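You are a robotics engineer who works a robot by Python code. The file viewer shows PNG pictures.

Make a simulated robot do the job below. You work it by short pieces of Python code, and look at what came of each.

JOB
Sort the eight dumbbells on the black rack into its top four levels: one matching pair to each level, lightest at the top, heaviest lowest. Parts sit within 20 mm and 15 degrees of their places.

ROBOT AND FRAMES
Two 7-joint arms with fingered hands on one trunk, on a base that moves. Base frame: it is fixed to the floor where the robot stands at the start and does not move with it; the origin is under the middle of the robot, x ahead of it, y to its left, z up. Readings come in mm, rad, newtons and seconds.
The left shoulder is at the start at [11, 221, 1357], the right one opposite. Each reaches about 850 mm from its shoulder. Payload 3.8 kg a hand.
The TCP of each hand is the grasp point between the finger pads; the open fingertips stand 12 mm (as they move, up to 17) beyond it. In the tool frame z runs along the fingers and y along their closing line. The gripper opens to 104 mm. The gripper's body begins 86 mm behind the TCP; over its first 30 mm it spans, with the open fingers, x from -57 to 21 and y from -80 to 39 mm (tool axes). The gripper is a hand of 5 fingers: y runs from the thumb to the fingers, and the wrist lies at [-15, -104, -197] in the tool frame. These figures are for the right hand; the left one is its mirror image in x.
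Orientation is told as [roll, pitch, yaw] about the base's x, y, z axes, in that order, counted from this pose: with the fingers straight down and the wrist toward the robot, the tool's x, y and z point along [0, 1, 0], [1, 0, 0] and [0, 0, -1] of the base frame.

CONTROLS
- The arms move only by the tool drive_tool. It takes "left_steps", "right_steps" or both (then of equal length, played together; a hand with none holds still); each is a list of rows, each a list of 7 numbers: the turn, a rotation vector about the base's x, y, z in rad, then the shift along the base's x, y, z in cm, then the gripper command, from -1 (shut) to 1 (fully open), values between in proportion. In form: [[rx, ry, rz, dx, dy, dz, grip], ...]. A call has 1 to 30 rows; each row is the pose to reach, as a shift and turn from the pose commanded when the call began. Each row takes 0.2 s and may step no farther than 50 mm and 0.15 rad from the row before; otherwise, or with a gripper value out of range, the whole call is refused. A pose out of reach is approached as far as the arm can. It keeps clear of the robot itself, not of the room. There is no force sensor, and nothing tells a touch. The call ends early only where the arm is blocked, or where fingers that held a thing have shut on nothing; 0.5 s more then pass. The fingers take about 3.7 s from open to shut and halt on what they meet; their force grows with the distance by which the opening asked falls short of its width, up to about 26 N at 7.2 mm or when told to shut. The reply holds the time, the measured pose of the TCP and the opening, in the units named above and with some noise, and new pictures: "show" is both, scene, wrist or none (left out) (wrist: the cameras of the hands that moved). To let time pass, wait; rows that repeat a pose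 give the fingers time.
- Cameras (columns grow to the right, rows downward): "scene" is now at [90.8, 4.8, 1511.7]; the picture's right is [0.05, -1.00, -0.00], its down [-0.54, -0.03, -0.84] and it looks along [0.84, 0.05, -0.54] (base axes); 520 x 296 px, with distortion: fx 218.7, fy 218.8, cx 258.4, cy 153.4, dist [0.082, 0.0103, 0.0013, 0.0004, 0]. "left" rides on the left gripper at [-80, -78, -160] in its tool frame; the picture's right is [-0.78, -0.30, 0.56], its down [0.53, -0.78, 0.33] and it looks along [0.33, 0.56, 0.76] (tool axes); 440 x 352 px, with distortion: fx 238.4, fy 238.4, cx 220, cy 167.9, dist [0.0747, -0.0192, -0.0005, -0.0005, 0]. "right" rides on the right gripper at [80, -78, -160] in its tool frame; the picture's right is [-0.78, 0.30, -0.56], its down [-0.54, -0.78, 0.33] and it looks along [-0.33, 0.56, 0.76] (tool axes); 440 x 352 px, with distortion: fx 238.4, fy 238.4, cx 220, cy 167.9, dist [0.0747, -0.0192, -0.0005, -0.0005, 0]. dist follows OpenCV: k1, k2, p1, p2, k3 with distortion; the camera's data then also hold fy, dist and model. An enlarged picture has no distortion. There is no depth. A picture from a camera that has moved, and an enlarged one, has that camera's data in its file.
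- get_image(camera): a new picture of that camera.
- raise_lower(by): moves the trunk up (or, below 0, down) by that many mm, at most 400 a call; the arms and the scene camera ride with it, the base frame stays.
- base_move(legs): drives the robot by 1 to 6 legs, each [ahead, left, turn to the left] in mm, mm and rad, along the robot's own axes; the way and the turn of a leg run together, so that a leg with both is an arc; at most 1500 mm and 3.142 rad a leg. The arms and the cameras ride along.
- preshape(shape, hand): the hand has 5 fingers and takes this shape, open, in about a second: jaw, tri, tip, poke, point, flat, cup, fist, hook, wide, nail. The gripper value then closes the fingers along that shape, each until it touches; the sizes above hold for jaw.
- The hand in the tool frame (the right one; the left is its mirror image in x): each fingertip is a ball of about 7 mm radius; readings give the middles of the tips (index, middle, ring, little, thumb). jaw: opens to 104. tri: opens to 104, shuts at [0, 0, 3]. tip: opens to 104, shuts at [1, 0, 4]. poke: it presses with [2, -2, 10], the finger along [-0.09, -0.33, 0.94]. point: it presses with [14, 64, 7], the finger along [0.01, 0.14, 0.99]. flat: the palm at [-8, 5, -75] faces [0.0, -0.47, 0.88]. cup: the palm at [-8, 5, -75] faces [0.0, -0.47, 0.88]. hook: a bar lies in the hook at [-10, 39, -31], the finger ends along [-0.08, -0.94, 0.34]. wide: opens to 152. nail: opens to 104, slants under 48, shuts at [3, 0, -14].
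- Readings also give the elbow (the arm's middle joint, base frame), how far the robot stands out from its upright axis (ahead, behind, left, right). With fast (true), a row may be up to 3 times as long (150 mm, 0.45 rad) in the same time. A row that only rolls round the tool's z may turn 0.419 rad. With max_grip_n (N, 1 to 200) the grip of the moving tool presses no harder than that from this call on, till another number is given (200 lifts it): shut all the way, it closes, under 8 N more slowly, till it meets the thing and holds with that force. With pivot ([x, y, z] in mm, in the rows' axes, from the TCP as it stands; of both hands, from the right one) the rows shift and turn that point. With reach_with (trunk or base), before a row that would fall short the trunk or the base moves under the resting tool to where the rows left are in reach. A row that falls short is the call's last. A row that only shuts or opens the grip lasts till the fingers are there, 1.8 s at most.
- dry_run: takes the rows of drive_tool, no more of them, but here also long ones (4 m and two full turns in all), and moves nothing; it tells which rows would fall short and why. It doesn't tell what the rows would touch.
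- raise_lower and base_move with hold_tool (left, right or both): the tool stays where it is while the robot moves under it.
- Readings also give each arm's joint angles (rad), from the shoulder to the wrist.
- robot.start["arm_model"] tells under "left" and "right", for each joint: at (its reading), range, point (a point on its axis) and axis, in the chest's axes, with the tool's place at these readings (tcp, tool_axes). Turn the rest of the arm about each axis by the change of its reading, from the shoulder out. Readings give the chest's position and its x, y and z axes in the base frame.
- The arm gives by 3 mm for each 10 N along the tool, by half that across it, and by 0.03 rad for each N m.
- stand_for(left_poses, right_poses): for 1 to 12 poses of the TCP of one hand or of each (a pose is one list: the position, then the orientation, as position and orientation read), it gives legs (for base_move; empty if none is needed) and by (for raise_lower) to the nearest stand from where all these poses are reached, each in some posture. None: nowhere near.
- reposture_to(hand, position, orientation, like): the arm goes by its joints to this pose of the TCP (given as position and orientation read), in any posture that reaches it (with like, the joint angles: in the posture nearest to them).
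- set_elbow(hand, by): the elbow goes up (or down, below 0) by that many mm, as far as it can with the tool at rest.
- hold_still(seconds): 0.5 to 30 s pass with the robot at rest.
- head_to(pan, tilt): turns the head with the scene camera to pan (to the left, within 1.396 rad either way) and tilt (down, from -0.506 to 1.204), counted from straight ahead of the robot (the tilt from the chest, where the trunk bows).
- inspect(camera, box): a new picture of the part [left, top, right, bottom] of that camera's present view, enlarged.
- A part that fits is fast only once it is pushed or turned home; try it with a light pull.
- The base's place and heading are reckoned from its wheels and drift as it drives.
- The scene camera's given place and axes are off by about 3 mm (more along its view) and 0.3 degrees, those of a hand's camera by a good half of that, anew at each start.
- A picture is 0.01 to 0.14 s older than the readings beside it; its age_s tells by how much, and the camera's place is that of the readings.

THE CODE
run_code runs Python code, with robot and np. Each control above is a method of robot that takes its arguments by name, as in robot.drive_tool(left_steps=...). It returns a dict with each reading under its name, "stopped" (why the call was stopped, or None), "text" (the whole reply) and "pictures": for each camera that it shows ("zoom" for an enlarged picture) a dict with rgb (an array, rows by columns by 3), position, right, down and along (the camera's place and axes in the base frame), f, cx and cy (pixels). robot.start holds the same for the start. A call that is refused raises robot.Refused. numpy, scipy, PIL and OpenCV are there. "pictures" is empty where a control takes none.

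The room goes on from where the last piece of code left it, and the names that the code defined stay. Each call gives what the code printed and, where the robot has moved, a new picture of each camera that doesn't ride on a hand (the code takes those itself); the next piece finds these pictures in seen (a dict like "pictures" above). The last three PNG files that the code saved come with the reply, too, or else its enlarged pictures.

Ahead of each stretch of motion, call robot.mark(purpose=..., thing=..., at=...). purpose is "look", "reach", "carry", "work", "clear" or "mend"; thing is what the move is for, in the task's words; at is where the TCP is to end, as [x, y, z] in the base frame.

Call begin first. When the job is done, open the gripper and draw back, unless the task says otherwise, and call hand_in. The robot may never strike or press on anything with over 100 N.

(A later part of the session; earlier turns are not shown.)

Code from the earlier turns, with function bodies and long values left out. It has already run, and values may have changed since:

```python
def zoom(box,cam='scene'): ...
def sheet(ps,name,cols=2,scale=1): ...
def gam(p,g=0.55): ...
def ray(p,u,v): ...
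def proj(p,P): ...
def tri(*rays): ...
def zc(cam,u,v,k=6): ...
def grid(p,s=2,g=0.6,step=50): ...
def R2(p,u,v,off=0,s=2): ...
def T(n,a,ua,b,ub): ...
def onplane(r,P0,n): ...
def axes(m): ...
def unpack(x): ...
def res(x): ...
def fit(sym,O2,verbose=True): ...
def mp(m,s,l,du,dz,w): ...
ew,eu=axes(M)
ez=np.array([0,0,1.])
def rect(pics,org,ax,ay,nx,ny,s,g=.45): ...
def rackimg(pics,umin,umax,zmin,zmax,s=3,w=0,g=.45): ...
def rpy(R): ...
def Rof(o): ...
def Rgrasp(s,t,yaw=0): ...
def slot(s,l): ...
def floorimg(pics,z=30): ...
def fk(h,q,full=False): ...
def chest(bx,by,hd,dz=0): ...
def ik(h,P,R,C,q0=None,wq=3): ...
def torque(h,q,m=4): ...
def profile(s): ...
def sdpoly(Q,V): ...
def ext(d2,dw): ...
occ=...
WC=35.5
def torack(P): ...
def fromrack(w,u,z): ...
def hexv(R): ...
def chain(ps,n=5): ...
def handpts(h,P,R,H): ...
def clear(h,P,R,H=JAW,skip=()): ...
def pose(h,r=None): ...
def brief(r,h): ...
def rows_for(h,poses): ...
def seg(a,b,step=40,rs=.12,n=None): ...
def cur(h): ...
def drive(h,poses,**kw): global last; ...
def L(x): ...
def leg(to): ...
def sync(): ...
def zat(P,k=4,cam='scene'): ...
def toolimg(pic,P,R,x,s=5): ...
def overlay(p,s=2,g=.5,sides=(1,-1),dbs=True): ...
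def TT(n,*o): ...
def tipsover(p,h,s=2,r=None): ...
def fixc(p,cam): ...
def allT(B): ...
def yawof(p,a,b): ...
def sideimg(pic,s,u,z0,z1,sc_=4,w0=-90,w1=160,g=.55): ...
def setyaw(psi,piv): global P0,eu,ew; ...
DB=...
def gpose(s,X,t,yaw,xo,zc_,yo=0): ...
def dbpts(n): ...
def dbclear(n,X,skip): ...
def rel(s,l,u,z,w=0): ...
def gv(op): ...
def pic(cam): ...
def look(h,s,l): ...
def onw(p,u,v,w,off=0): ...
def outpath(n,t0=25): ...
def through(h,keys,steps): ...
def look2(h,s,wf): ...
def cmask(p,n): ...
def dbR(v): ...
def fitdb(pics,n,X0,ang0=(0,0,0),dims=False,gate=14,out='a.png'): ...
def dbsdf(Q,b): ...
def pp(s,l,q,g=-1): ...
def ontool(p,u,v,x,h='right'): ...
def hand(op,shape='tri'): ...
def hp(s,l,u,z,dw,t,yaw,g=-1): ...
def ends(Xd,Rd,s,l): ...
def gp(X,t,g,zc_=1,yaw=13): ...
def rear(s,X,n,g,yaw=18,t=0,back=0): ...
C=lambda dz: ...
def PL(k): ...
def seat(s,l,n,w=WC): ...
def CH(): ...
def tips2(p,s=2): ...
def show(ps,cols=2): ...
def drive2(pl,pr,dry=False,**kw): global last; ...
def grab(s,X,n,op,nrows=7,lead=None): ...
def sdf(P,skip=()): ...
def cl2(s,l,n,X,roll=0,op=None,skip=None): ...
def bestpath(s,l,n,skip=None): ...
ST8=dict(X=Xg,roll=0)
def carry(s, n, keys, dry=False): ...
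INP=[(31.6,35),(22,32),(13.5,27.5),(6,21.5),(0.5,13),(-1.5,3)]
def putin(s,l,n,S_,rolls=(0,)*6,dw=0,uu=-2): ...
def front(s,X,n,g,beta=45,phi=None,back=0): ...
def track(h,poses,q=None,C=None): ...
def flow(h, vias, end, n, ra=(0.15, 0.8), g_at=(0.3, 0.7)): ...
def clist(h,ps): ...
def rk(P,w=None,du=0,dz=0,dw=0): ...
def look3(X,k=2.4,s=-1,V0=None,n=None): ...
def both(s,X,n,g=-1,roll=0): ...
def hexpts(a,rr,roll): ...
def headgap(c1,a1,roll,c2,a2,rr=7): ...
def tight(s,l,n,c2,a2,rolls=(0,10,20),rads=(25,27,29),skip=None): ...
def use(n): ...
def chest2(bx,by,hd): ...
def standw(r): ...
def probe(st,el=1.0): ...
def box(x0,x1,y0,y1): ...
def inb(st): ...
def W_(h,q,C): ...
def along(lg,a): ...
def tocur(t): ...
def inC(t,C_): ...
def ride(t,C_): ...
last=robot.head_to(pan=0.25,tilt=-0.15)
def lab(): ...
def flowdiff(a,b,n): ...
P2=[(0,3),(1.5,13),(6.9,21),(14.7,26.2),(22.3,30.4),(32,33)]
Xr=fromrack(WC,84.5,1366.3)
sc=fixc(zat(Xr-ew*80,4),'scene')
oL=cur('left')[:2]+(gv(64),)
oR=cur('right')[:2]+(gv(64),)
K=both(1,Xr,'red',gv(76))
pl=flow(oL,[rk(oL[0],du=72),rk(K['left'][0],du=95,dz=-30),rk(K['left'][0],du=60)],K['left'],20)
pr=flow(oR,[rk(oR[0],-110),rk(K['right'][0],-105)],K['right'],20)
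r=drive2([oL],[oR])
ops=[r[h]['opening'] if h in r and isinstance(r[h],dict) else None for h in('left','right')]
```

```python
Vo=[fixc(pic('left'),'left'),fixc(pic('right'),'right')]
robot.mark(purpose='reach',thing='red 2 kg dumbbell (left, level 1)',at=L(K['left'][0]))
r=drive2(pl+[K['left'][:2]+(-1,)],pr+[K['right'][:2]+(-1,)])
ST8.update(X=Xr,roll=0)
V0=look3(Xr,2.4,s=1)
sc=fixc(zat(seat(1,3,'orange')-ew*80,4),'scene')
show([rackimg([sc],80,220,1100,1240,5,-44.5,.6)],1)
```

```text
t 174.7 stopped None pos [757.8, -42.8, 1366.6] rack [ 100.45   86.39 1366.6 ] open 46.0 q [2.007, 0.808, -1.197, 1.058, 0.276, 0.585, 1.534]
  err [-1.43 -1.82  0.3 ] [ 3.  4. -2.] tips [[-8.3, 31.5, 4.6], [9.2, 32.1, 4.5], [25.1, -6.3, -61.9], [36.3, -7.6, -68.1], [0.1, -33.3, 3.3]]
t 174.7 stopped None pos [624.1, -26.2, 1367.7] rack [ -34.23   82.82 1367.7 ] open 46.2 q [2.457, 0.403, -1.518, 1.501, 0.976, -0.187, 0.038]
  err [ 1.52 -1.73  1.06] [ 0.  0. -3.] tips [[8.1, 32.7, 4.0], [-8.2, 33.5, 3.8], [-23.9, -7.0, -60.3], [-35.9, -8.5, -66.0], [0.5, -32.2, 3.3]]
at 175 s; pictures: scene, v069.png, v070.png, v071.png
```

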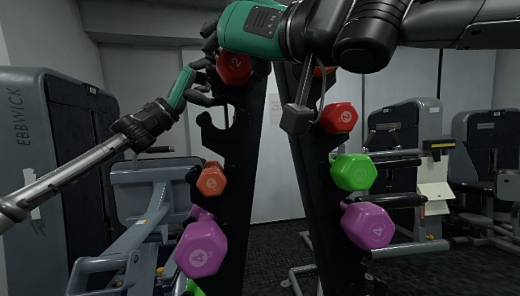

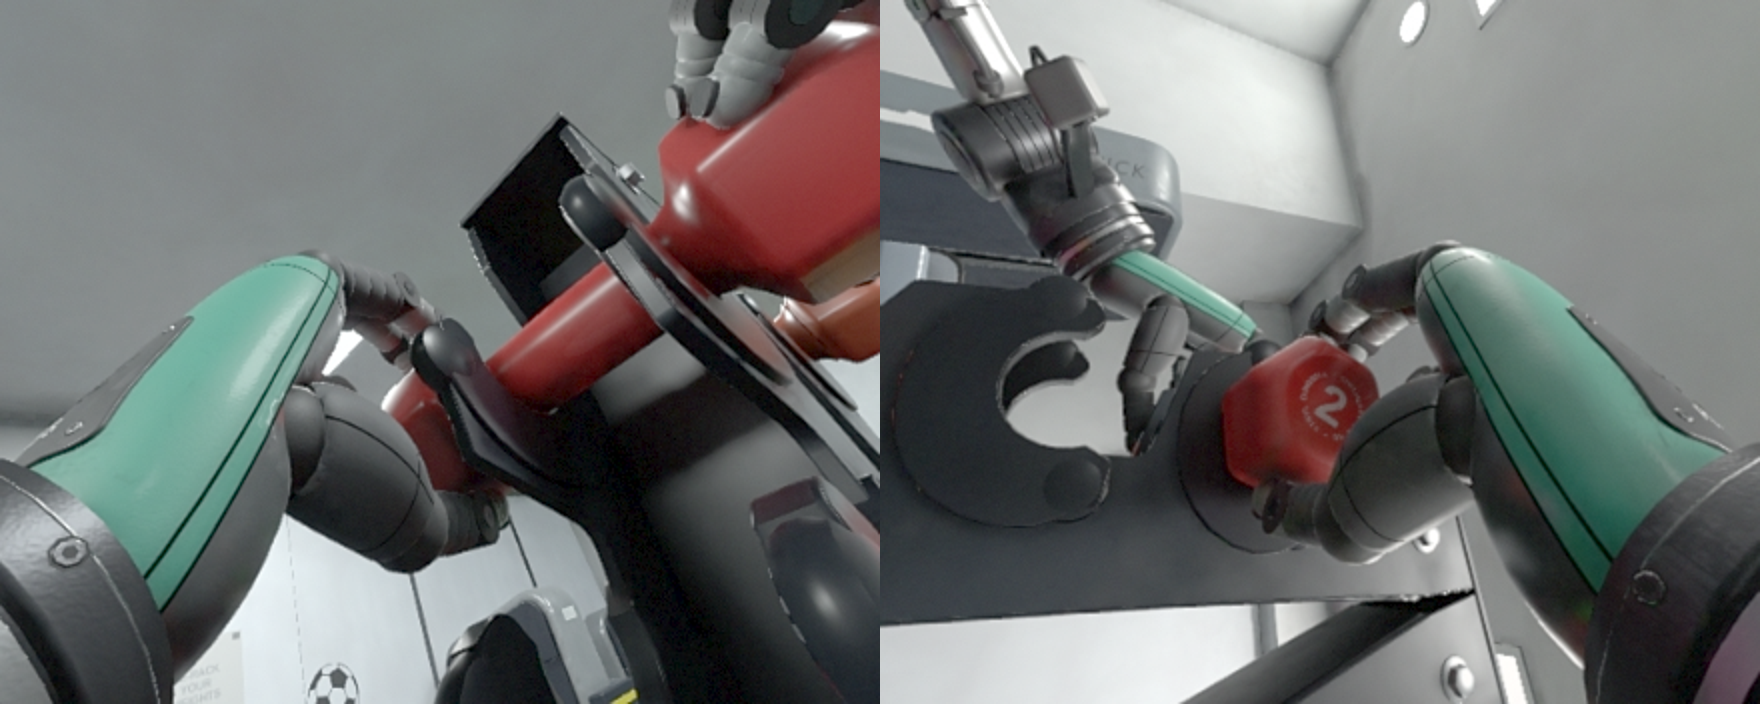

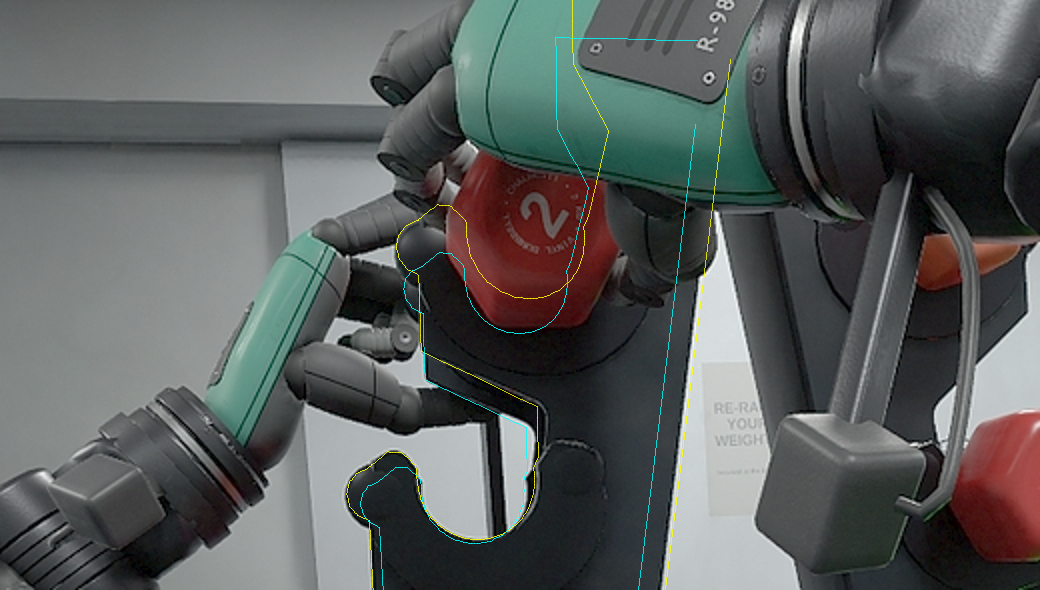

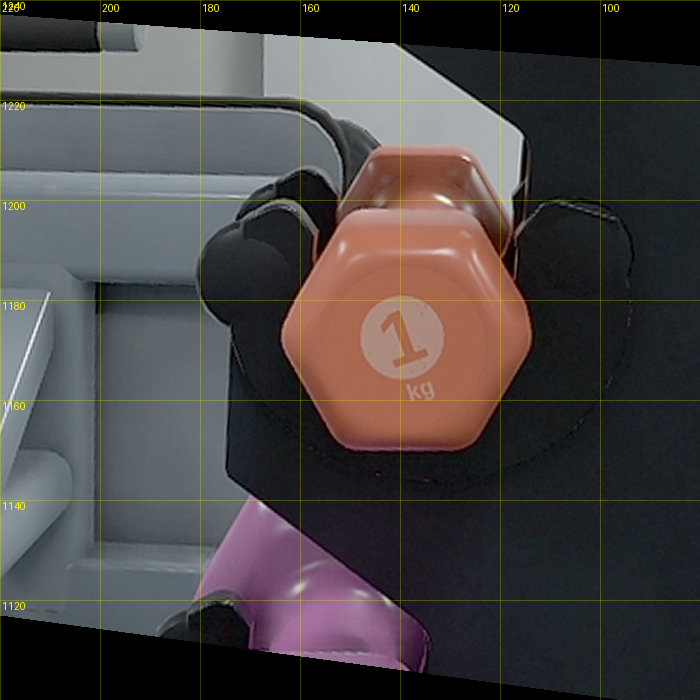

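```python
Xo=fromrack(WC,139.7,1172.0)
S_=4.3
keys=[(rel(1,1,u+1.8,z+S_),0,7) for u,z in INP[::-1]]+[(rel(1,1,52,36+S_),0,11),(rel(1,1,68,24+S_),0,12),(rel(1,1,77,0),0,15),(rel(1,1,77,-28),0,15),(rel(1,2,47,35+S_),0,9)]
print([cl2(1,1,'red',k[0]-ez*S_-eu*1.8,skip=[(1,1)]) for k in keys])
robot.mark(purpose='carry',thing='red 2 kg dumbbell (left) to level 2',at=L(both(1,seat(1,2,'red'),'red')['left'][0]))
r=carry(1,'red',keys)
del occ[1,1]
V1=look3(ST8['X'],2.4,s=1)
print(flowdiff(V0[0],V1[0],'red'),flowdiff(V0[1],V1[1],'red'))
```

```text
[(5.8, 13.7, 8.2, 26.5), (7.6, 13.7, 8.8, 26.5), (6.9, 13.7, 10.3, 26.5), (5.9, 13.7, 11.5, 27.8), (5.9, 13.7, 14.1, 31.4), (7.8, 13.7, 17.4, 33.2), (15.0, 13.7, 23.9, 27.8), (14.6, 14.0, 32.2, 26.5), (12.6, 13.7, 39.9, 26.9), (18.8, 14.3, 29.6, 30.0), (11.4, 13.7, 22.0, 28.6)]
24 rows
t 180.7 stopped None pos [768.4, 31.6, 1324.1] rack [  99.82  161.53 1324.1 ] open 43.3 q [1.909, 1.031, -1.19, 1.21, 0.37, 0.672, 1.489]
  err [-1.86 -0.39  0.3 ] [-1. 10.  2.] tips [[-8.8, 28.7, 4.4], [9.2, 29.0, 3.4], [25.6, -3.6, -65.1], [37.1, -5.3, -69.8], [-0.2, -36.0, 2.4]]
t 180.7 stopped None pos [636.2, 46.6, 1324.3] rack [ -33.14  156.61 1324.3 ] open 44.0 q [2.264, 0.255, -1.344, 1.578, 0.562, -0.398, 0.255]
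  err [ 2.59 -1.9   0.16] [2. 2. 2.] tips [[9.5, 31.1, 3.4], [-7.2, 32.6, 3.8], [-25.3, -4.4, -65.5], [-37.7, -4.7, -71.5], [1.2, -34.0, 3.3]]
slip mm [-2.85  1.28] 13
slip mm [-1.46  0.95] 5
3.1242527961730957 1.7451133728027344
at 181 s; pictures: scene, v072.png, v073.png
```

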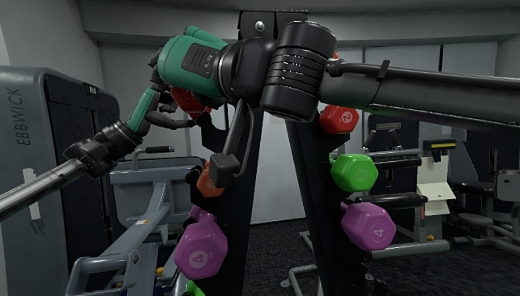

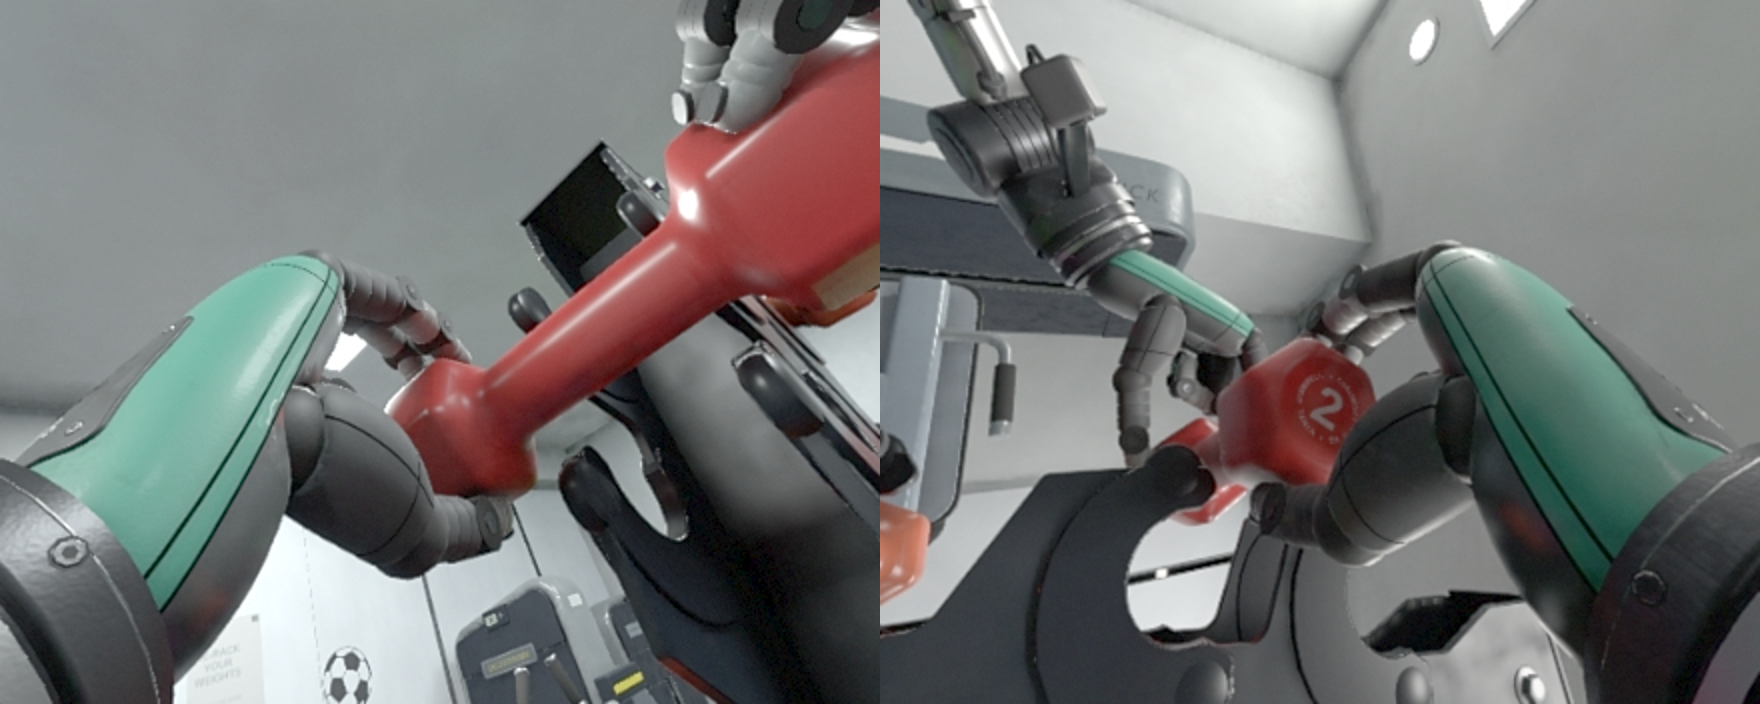

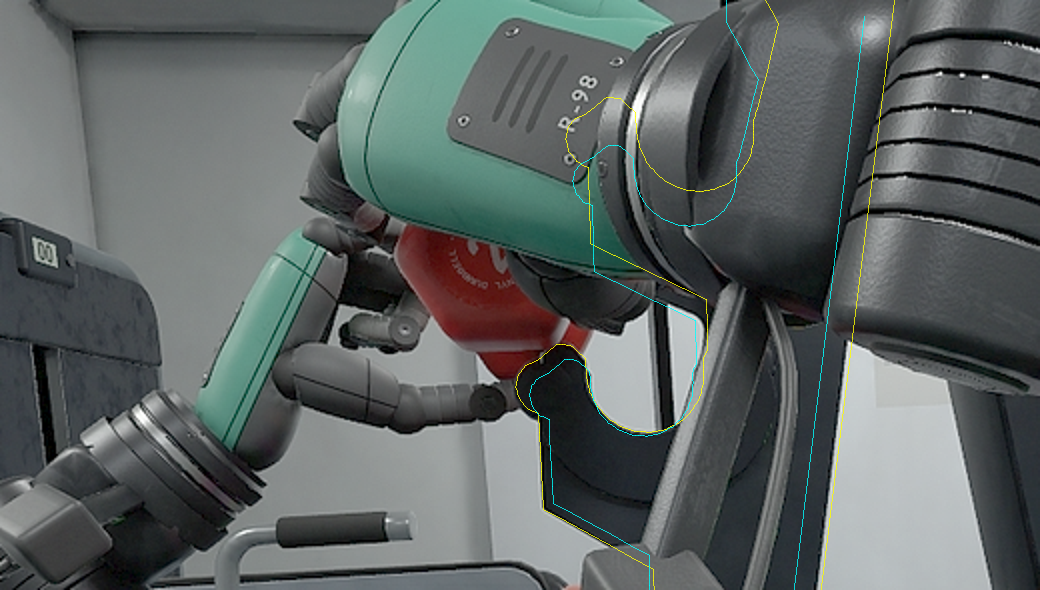

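```python
sc=fixc(zat(ST8['X']-ew*80,4),'scene')
show([rackimg([sc],100,220,1260,1380,6,-54.5,.6),rackimg([sc],60,180,1240,1360,6,0,.5)],2)
_=fitdb([V1[0],V1[1]],'red',ST8['X']-ez*4,out=None)
```

```text
red centre [  37.53  157.92 1323.27] yaw,pitch,roll [1.82 1.52 4.12] [] inl 0.33
at 181 s; pictures: v074.png
```

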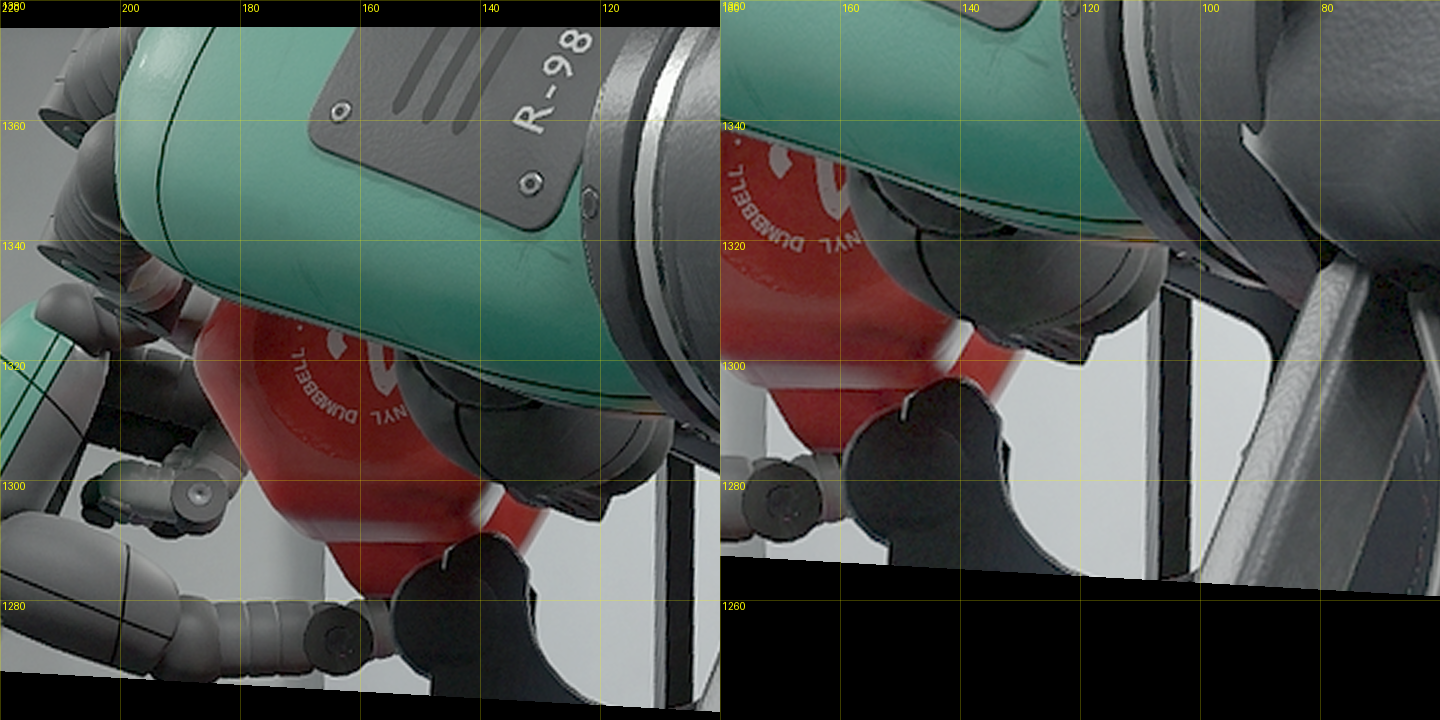

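```python
c=torack(np.array(sc['position']))[0];print(c)
def back(u,z,w,w0=-54.5): 
    t=(w-c[0])/(w0-c[0]);return c[1]+(u-c[1])*t,c[2]+(z-c[2])*t
print('front head rear bottom edge',back(167,1289.7,-14), 'rear head far bottom edge',back(159,1280.3,120))
show([sideimg(V1[0],1,158,1270,1380,5)],1)
```

```text
[-415.97  123.58 1252.61]
front head rear bottom edge (np.float64(171.86528542798587), np.float64(1293.8554003586057)) rear head far bottom edge (np.float64(176.1007632596154), np.float64(1293.6662709445177))
at 181 s; pictures: v075.png
```

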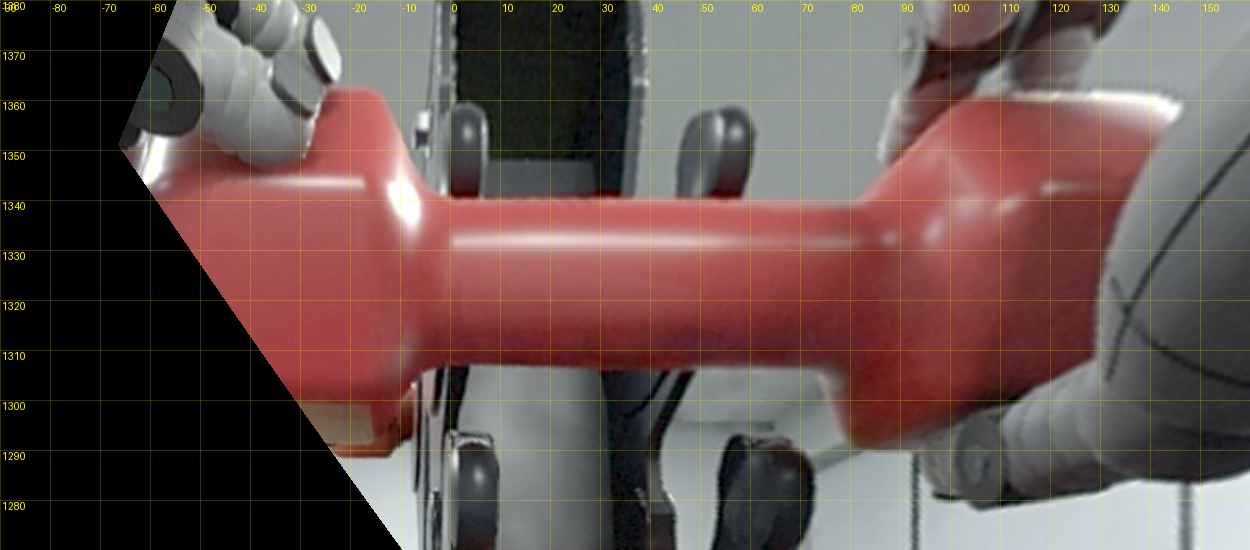

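```python
S_=1.8
keys=[(rel(1,2,u+0.8,z+S_),0,6) for u,z in P2[::-1]]+[(rel(1,2,0.3,DB['red']['r']-22.7),0,4)]
r=carry(1,'red',keys)
occ[1,2]='red'
V2=look3(ST8['X'],2.4,s=1)
print(flowdiff(V0[0],V2[0],'red'),flowdiff(V0[1],V2[1],'red'))
oL=cur('left')[:2]+(gv(76),);oR=cur('right')[:2]+(gv(76),)
use('orange')
K=both(1,Xo,'orange',gv(66))
pl=flow(oL,[rk(oL[0],du=85),rk(K['left'][0],du=70)],K['left'],17)
pr=flow(oR,[rk(oR[0],-112),rk(K['right'][0],-102)],K['right'],17)
print(clist('left',pl));print(clist('right',pr))
print(drive2(pl,pr,True))
```

```text
17 rows
t 184.5 stopped None pos [761.3, -14.2, 1280.2] rack [  99.64  115.19 1280.2 ] open 43.5 q [1.754, 0.974, -1.108, 1.278, 0.438, 0.625, 1.307]
  err [-1.98 -0.01  3.7 ] [-4.  4. -1.] tips [[-8.6, 29.9, 4.2], [9.1, 31.5, 3.9], [25.6, -3.6, -65.1], [37.1, -5.3, -69.8], [1.7, -35.3, 2.8]]
t 184.5 stopped None pos [626.2, -0.1, 1279.4] rack [ -36.05  108.94 1279.4 ] open 44.4 q [2.101, 0.398, -1.307, 1.723, 0.456, -0.365, 0.244]
  err [-0.43 -2.43  2.56] [ 6. -3.  4.] tips [[8.6, 32.0, 4.4], [-8.4, 31.6, 3.6], [-25.3, -4.4, -65.5], [-37.7, -4.7, -71.5], [-0.2, -33.2, 2.4]]
slip mm [0.99 3.4 ] 13
slip mm [-1.25  1.03] 5
3.540299892425537 1.622146487236023
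[10.2, 10.8, 13.4, 20.0, 28.0, 35.7, 40.1, 33.0, 28.8, 31.6, 29.7, 23.4, 19.5, 13.7, 9.7, 8.8, 8.8]
[8.9, 9.2, 11.0, 16.9, 27.6, 40.3, 46.0, 48.4, 53.8, 52.3, 43.4, 30.7, 19.2, 11.6, 8.3, 8.0, 8.0]
every row is in reach
left fingertips at the last pose, as now bent (base frame): [[754.0, 8.0, 1202.0], [772.0, 8.0, 1203.0], [789.0, 79.0, 1168.0], [800.0, 84.0, 1167.0], [764.0, 9.0, 1137.0]]
right fingertips at the last pose, as now bent (base frame): [[645.0, 59.0, 1180.0], [645.0, 50.0, 1195.0], [572.0, 18.0, 1197.0], [566.0, 12.0, 1207.0], [635.0, -1.0, 1155.0]]
at 185 s; pictures: scene, v076.png, v077.png
```

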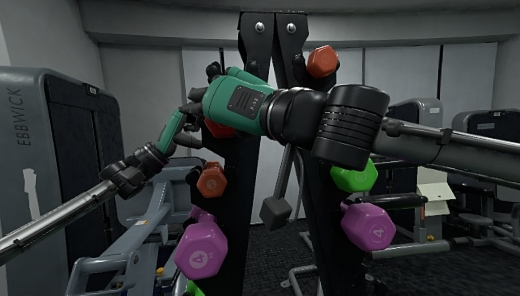

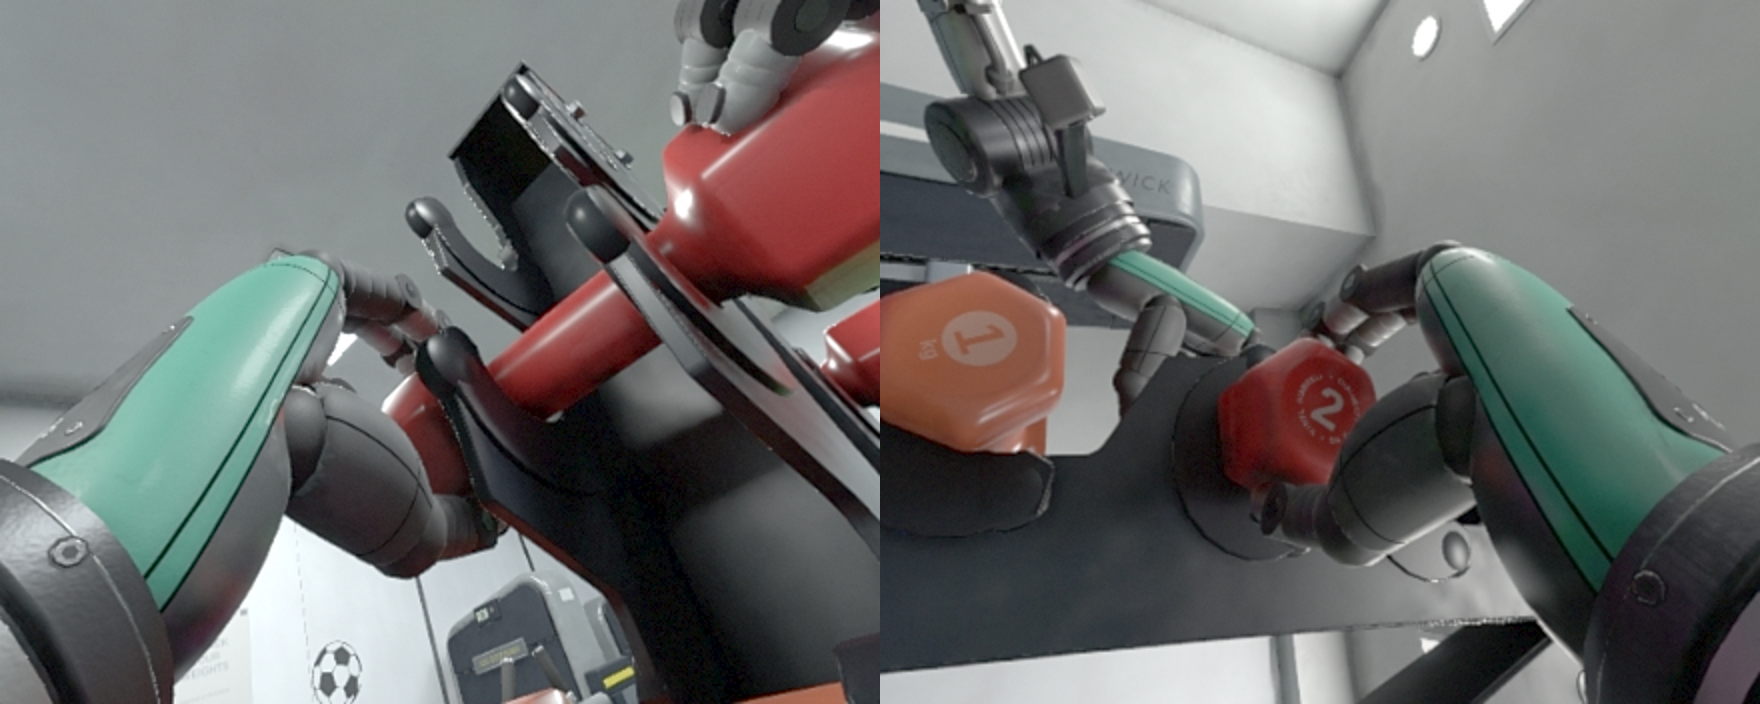

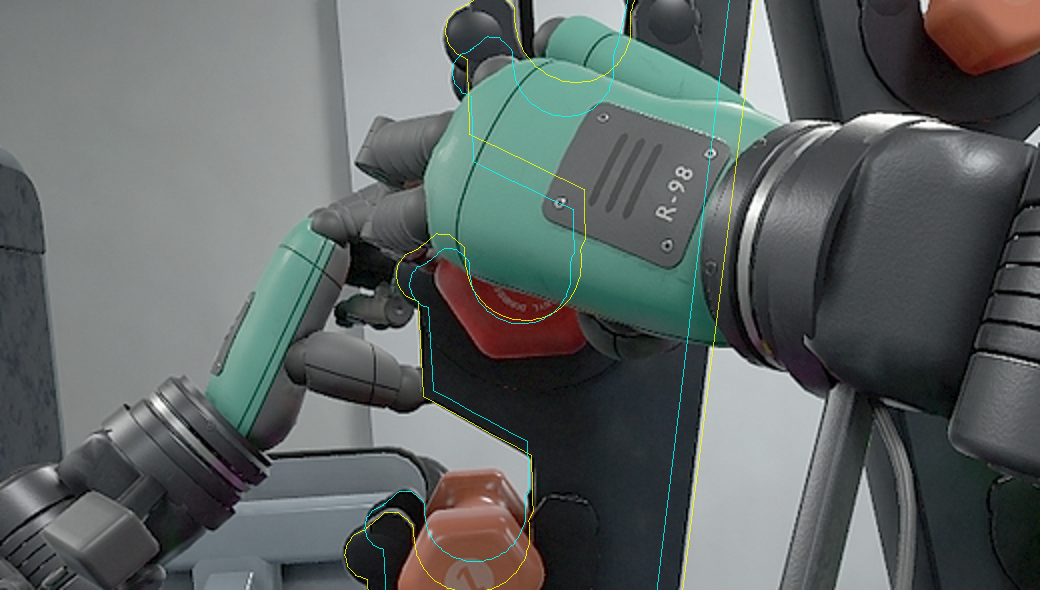

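```python
robot.mark(purpose='clear',thing='red 2 kg dumbbell (left)',at=L(oL[0]))
r=drive2([oL],[oR])
if r['left_opening']>72 and r['right_opening']>72:
    robot.mark(purpose='reach',thing='orange 1 kg dumbbell (left, level 3)',at=L(K['left'][0]))
    r=drive2(pl+[K['left'][:2]+(-1,)],pr+[K['right'][:2]+(-1,)])
    ST8.update(X=Xo,roll=0)
    V0=look3(Xo,2.4,s=1)
    sc=fixc(zat(seat(1,2,'red')-ew*80,4),'scene')
    show([rackimg([sc],40,180,1220,1360,5,-54.5,.6)],1)
```

```text
t 187.0 stopped None pos [762.9, -16.0, 1276.3] rack [ 101.49  113.65 1276.3 ] open 75.4 q [1.751, 0.963, -1.112, 1.258, 0.435, 0.641, 1.306]
  err [-0.38 -1.81 -0.2 ] [-5.  1.  1.] tips [[-9.5, 45.0, 4.3], [8.7, 44.1, 4.9], [25.9, -6.7, -54.6], [36.7, -9.5, -62.5], [0.0, -46.1, 2.2]]
t 187.0 stopped None pos [627.9, -0.5, 1276.8] rack [ -34.31  108.8  1276.8 ] open 77.0 q [2.094, 0.394, -1.309, 1.717, 0.452, -0.36, 0.241]
  err [ 1.27 -2.83 -0.04] [ 5. -2.  5.] tips [[8.5, 45.4, 4.8], [-8.3, 46.4, 4.5], [-25.0, -7.6, -55.0], [-36.3, -8.2, -61.7], [-0.3, -46.0, 2.7]]
t 192.7 stopped None pos [763.5, 12.1, 1171.7] rack [  97.89  141.52 1171.7 ] open 37.0 q [1.55, 1.054, -1.136, 1.292, 0.552, 0.871, 1.169]
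  err [ 0.18 -1.18 -0.3 ] [-2.  2.  3.] tips [[-9.4, 25.6, 3.9], [9.7, 27.0, 3.5], [24.8, -5.9, -60.8], [35.9, -7.4, -67.6], [0.2, -29.2, 2.8]]
t 192.7 stopped None pos [635.4, 25.9, 1171.2] rack [ -30.84  136.02 1171.2 ] open 37.2 q [1.791, 0.339, -1.283, 1.833, 0.047, -0.442, 0.353]
  err [ 0.12 -3.54 -1.14] [ 5. -2.  5.] tips [[7.9, 25.4, 4.3], [-8.6, 25.6, 3.8], [-25.3, -6.5, -60.7], [-35.6, -6.8, -67.3], [0.2, -28.6, 2.7]]
at 193 s; pictures: scene, v078.png, v079.png, v080.png
```

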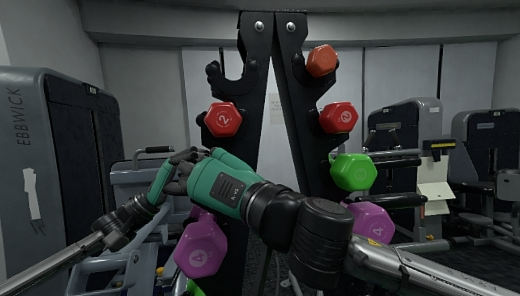

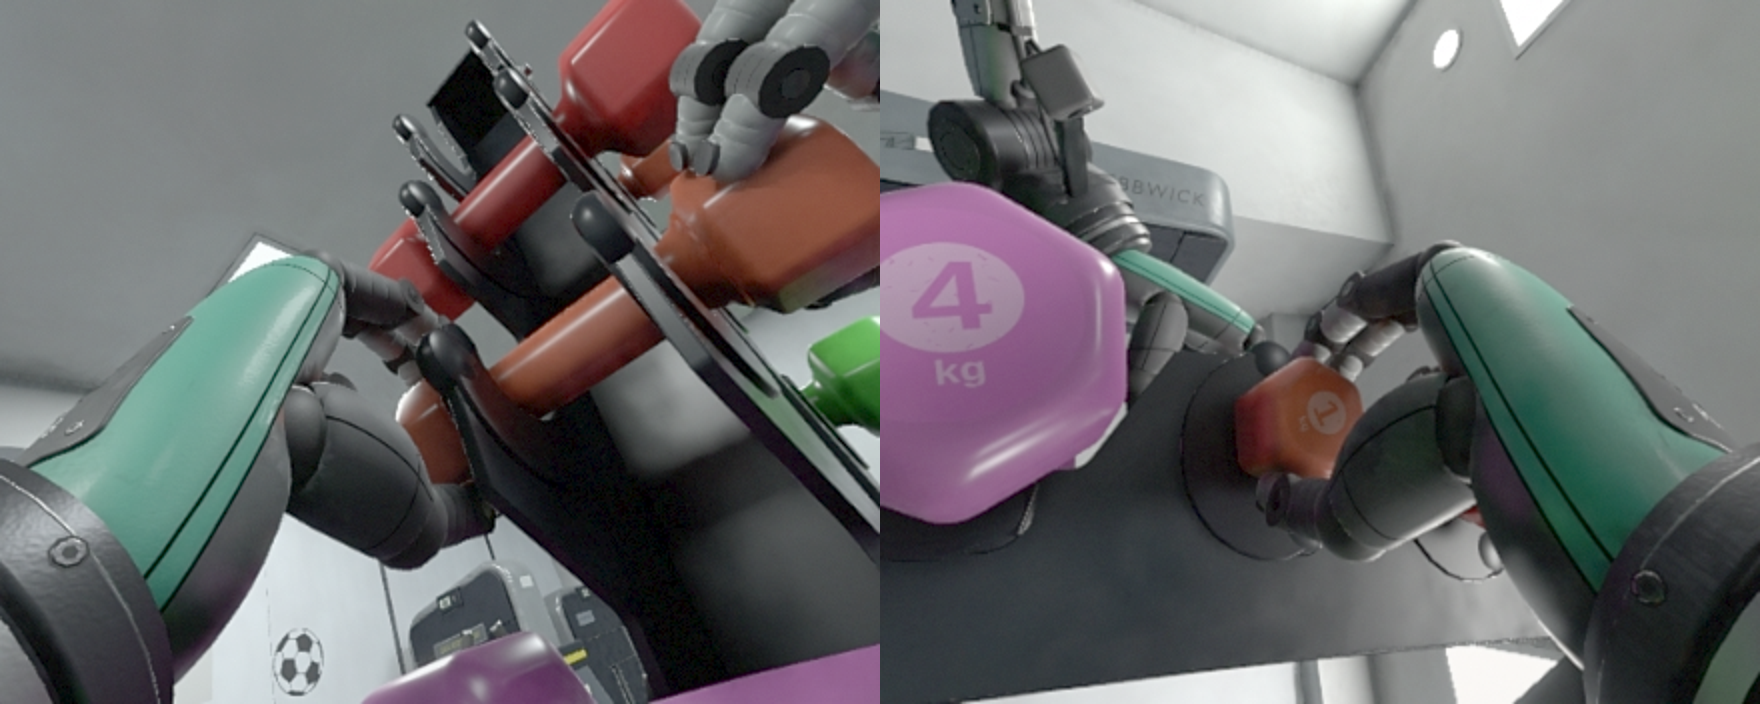

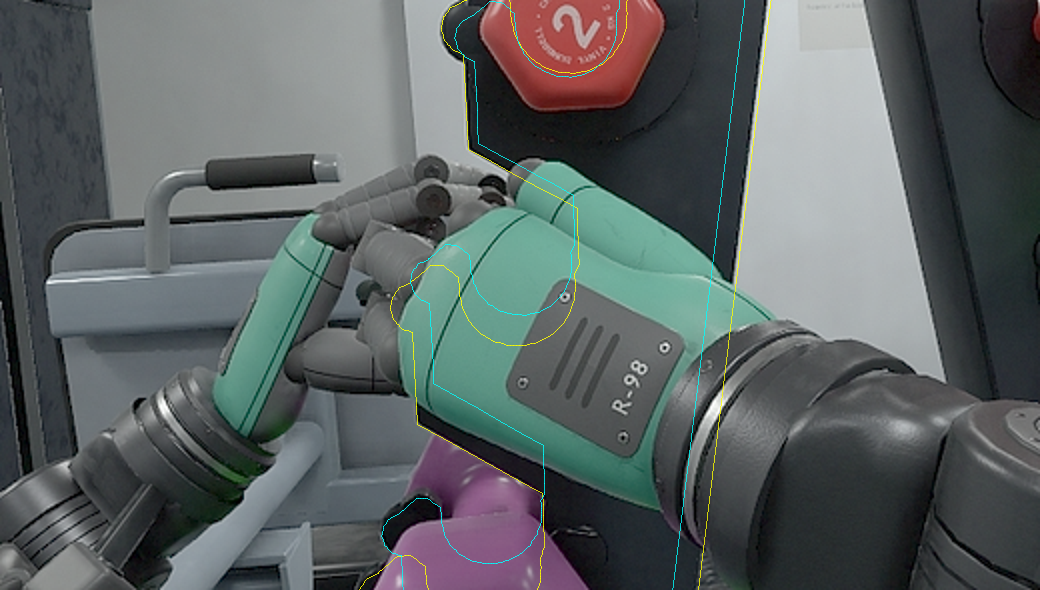

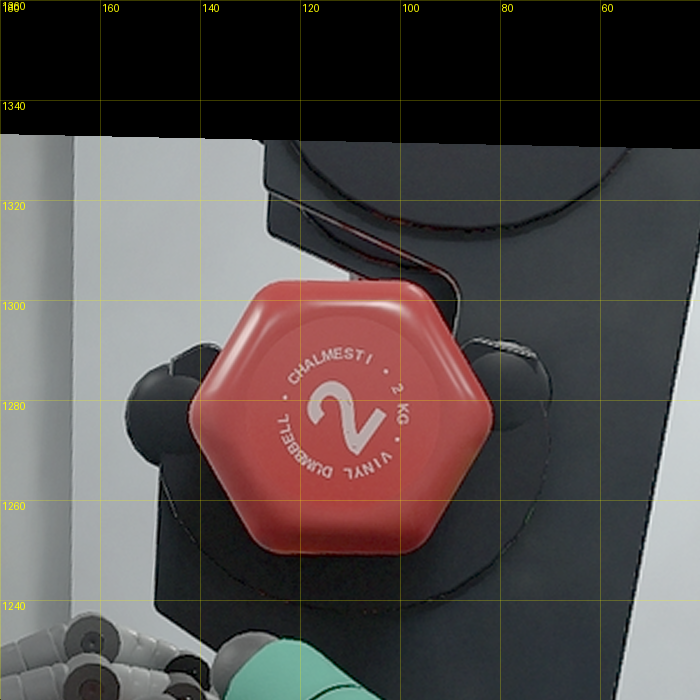

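```python
S_=1.8;UO=2
pts=[rel(1,3,u,z) for u,z in INP[::-1]]+[rel(1,3,50,41),rel(1,3,66,58),rel(1,3,72,90),rel(1,2,97,25),rel(1,2,80,60),rel(1,1,80,10),rel(1,1,62,31),rel(1,1,42,37)]
steps=[7]*6+[11,13,17,20,20,25,15,12]
X0=Xo
for X in pts:
    print(L(torack(X)[0]),[cl2(1,3,'orange',X0+(X-X0)*t) for t in(.5,1)]);X0=X
keys=[(X+ez*S_+eu*UO,0,st) for X,st in zip(pts,steps)]
print(carry(1,'orange',keys,True))
```

```text
[35.500000000000036, 137.49999999999997, 1183.2] [(6.0, 14.7, 7.2, 22.0), (7.3, 14.7, 7.0, 22.0)]
[35.50000000000008, 139.49999999999997, 1193.2] [(8.7, 14.7, 7.3, 21.5), (9.1, 14.9, 7.6, 19.4)]
[35.500000000000014, 145.0, 1201.7] [(8.2, 14.7, 8.6, 18.7), (8.4, 14.7, 8.7, 18.7)]
[35.5, 152.49999999999997, 1207.7] [(7.8, 14.7, 9.2, 19.5), (7.4, 14.7, 9.6, 20.2)]
[35.5, 161.0, 1212.2] [(6.8, 14.7, 10.9, 21.3), (7.4, 14.7, 11.8, 22.4)]
[35.49999999999999, 170.59999999999997, 1215.2] [(8.2, 14.7, 13.3, 24.2), (9.3, 14.7, 15.0, 26.1)]
[35.5, 189.0, 1221.2] [(13.8, 15.9, 17.9, 28.2), (20.5, 18.2, 21.6, 27.7)]
[35.49999999999999, 204.99999999999997, 1238.2] [(31.2, 27.4, 29.4, 31.9), (38.8, 33.1, 37.4, 36.2)]
[35.49999999999999, 211.0, 1270.2] [(41.5, 35.5, 45.3, 36.7), (39.8, 34.2, 50.4, 36.8)]
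[35.500000000000064, 208.3, 1309.5] [(37.8, 32.6, 54.3, 30.7), (42.1, 36.0, 50.4, 32.3)]
[35.500000000000064, 191.30000000000004, 1344.5] [(45.0, 38.9, 45.8, 33.0), (49.0, 42.3, 46.7, 35.0)]
[35.49999999999999, 166.0, 1383.7] [(32.0, 27.9, 45.5, 34.1), (21.0, 19.5, 38.6, 23.0)]
[35.499999999999964, 148.0, 1404.7] [(17.4, 16.8, 30.8, 22.1), (18.4, 17.3, 26.0, 22.8)]
[35.500000000000014, 127.99999999999999, 1410.7] [(16.0, 16.2, 20.7, 23.1), (13.3, 15.5, 18.1, 25.4)]
28 rows
every row is in reach
left fingertips at the last pose, as now bent (base frame): [[753.0, -1.0, 1438.0], [771.0, -1.0, 1439.0], [786.0, 64.0, 1405.0], [797.0, 70.0, 1405.0], [762.0, 0.0, 1383.0]]
right fingertips at the last pose, as now bent (base frame): [[643.0, 44.0, 1418.0], [643.0, 35.0, 1433.0], [574.0, 6.0, 1435.0], [569.0, 1.0, 1445.0], [635.0, -7.0, 1398.0]]
at 193 s; pictures: scene
```

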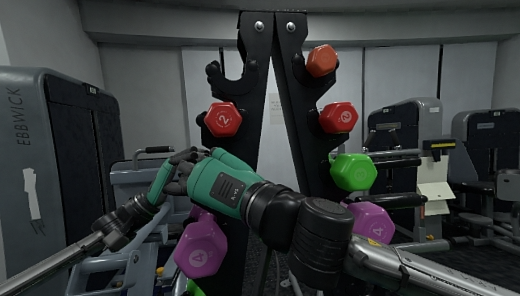

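```python
robot.mark(purpose='carry',thing='orange 1 kg dumbbell (left) to level 1',at=L(both(1,seat(1,1,'orange'),'orange')['left'][0]))
r=carry(1,'orange',keys)
del occ[1,3]
V1=look3(ST8['X']-ez*30,2.4,s=1)
print(flowdiff(V0[0],V1[0],'orange'),flowdiff(V0[1],V1[1],'orange'),torack(ST8['X']))
show([sideimg(V1[0],1,128,1360,1470,5)],1)
```

```text
28 rows
t 199.5 stopped None pos [762.9, 2.7, 1413.2] rack [  98.7   132.14 1413.2 ] open 35.4 q [2.147, 0.784, -1.26, 0.866, 0.195, 0.752, 1.744]
  err [ 1.03 -0.99  0.7 ] [-1.  4.  2.] tips [[-10.2, 25.4, 4.0], [7.6, 24.6, 3.8], [25.0, -4.9, -64.2], [36.8, -5.9, -70.4], [-1.3, -30.3, 2.9]]
t 199.5 stopped None pos [634.6, 16.6, 1413.2] rack [ -30.24  126.71 1413.2 ] open 36.0 q [2.677, 0.234, -1.691, 1.304, 1.239, -0.11, 0.009]
  err [ 0.77 -3.25  0.36] [4. 3. 1.] tips [[9.3, 24.7, 2.9], [-8.6, 25.6, 3.8], [-25.6, -3.9, -65.8], [-37.1, -5.3, -71.0], [0.2, -28.6, 2.7]]
slip mm [2.51 6.41] 12
slip mm [-0.44  0.19] 5
6.887691497802734 0.4757060408592224 [[  35.5  130.  1412.5]]
at 199 s; pictures: scene, v081.png, v082.png, v083.png
```

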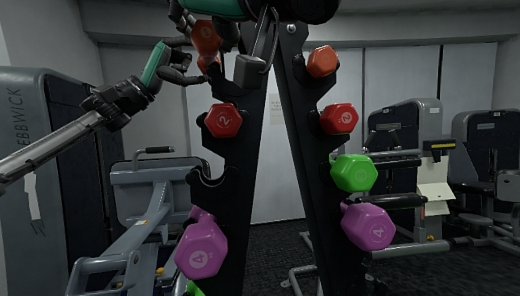

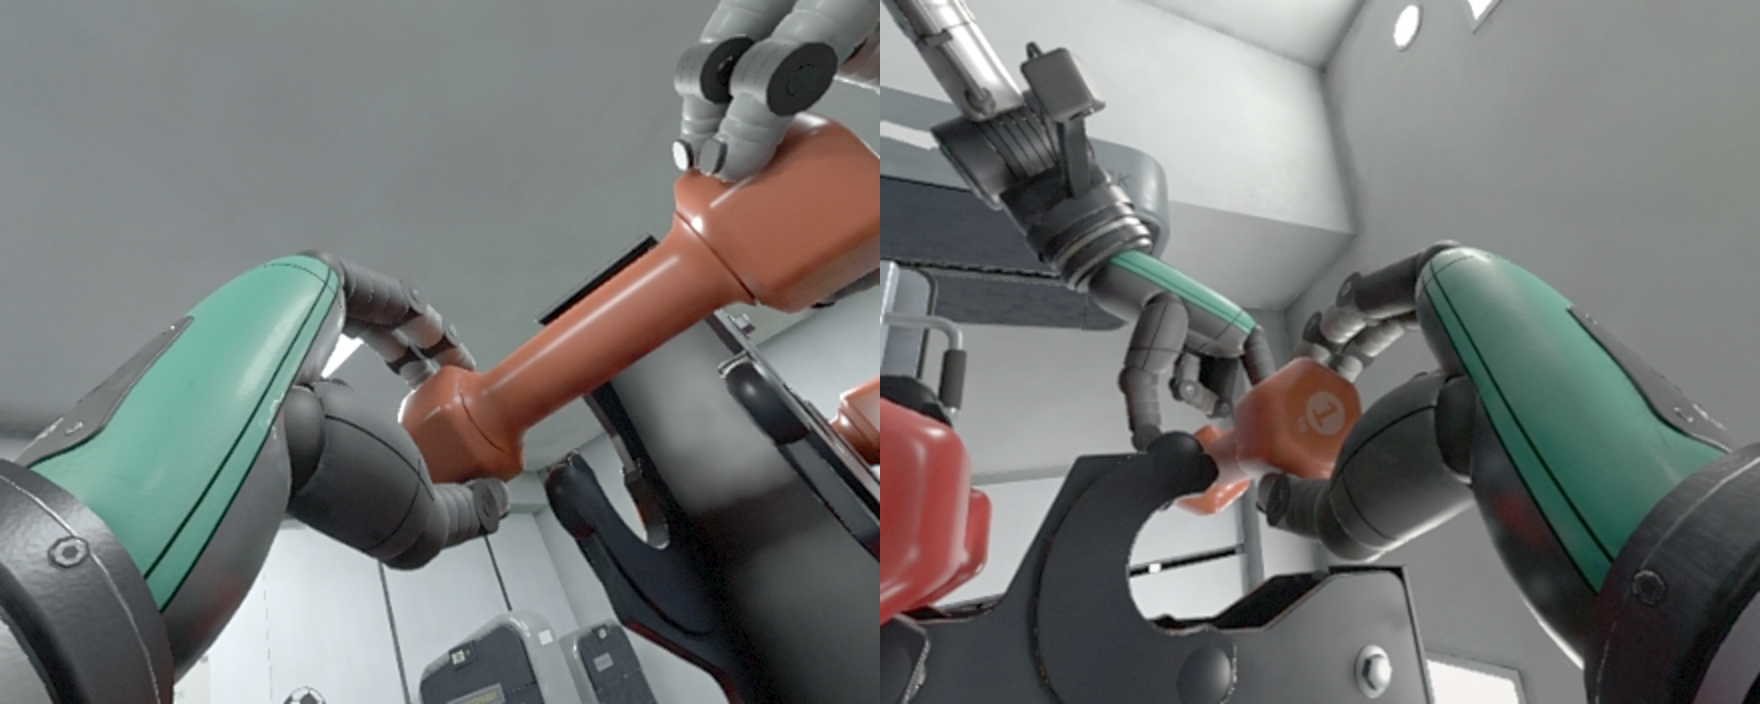

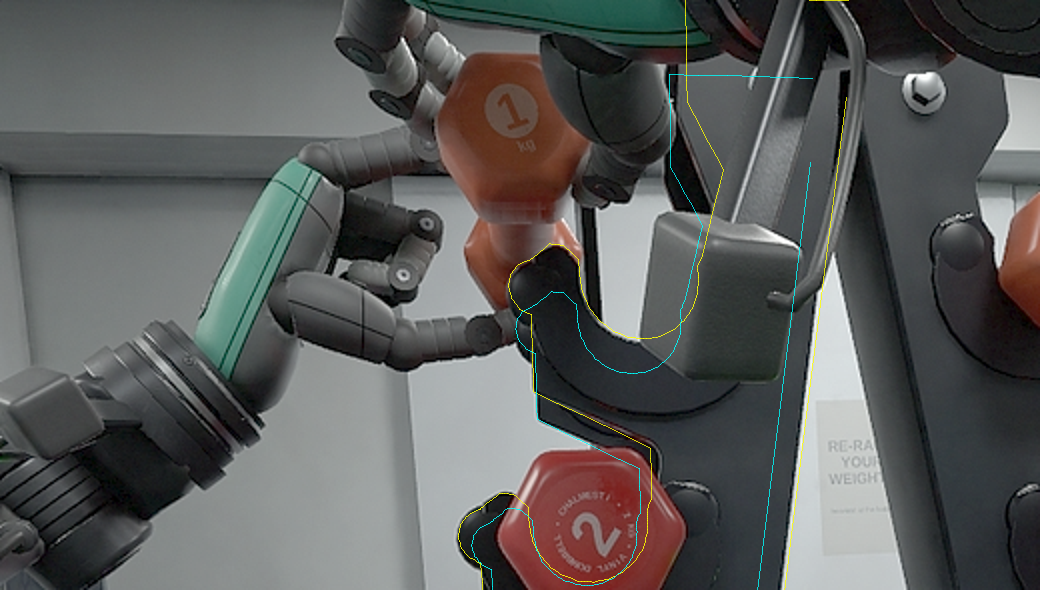

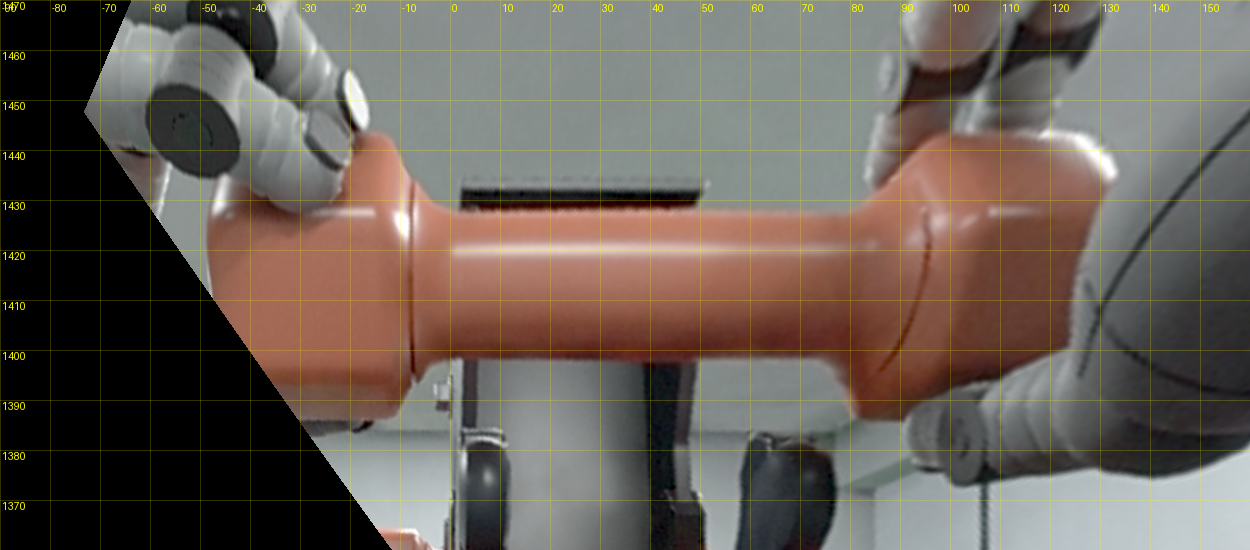

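```python
keys=[(rel(1,1,u+1,z+0.6),0,6) for u,z in INP]+[(rel(1,1,-0.5,DB['orange']['r']-22.7),0,4)]
r=carry(1,'orange',keys)
occ[1,1]='orange'
V2=look3(ST8['X']-ez*10,2.4,s=1)
oL=cur('left')[:2]+(gv(66),);oR=cur('right')[:2]+(gv(66),)
use('green')
Xg=seat(1,5,'green');print(torack(Xg))
K=both(1,Xg,'green',gv(90))
print(cl2(1,5,'green',Xg,op=90))
print(last['head pan, tilt'],last['trunk travel left (down, up)'])
```

```text
16 rows
t 203.0 stopped None pos [754.2, -42.0, 1366.3] rack [  96.77   86.64 1366.3 ] open 35.2 q [1.993, 0.782, -1.175, 1.007, 0.25, 0.663, 1.585]
  err [-1.02 -1.69  2.1 ] [-3.  4.  5.] tips [[-9.5, 26.6, 3.6], [7.7, 26.0, 4.3], [25.0, -4.9, -64.2], [36.8, -5.9, -70.4], [0.3, -28.9, 2.8]]
t 203.0 stopped None pos [628.2, -27.3, 1366.2] rack [ -30.01   82.34 1366.2 ] open 36.0 q [2.44, 0.398, -1.508, 1.491, 0.991, -0.182, 0.012]
  err [ 1.02 -3.15  1.66] [6. 1. 4.] tips [[8.3, 26.4, 3.8], [-8.6, 25.6, 3.8], [-25.6, -3.9, -65.8], [-37.1, -5.3, -71.0], [0.2, -28.6, 2.7]]
[[ 35.5 180.  899.6]]
(-1.0, 14.7, 11.5, 32.9)
[0.248, -0.152] [-146.0, 310.0]
at 203 s; pictures: scene, v084.png, v085.png
```

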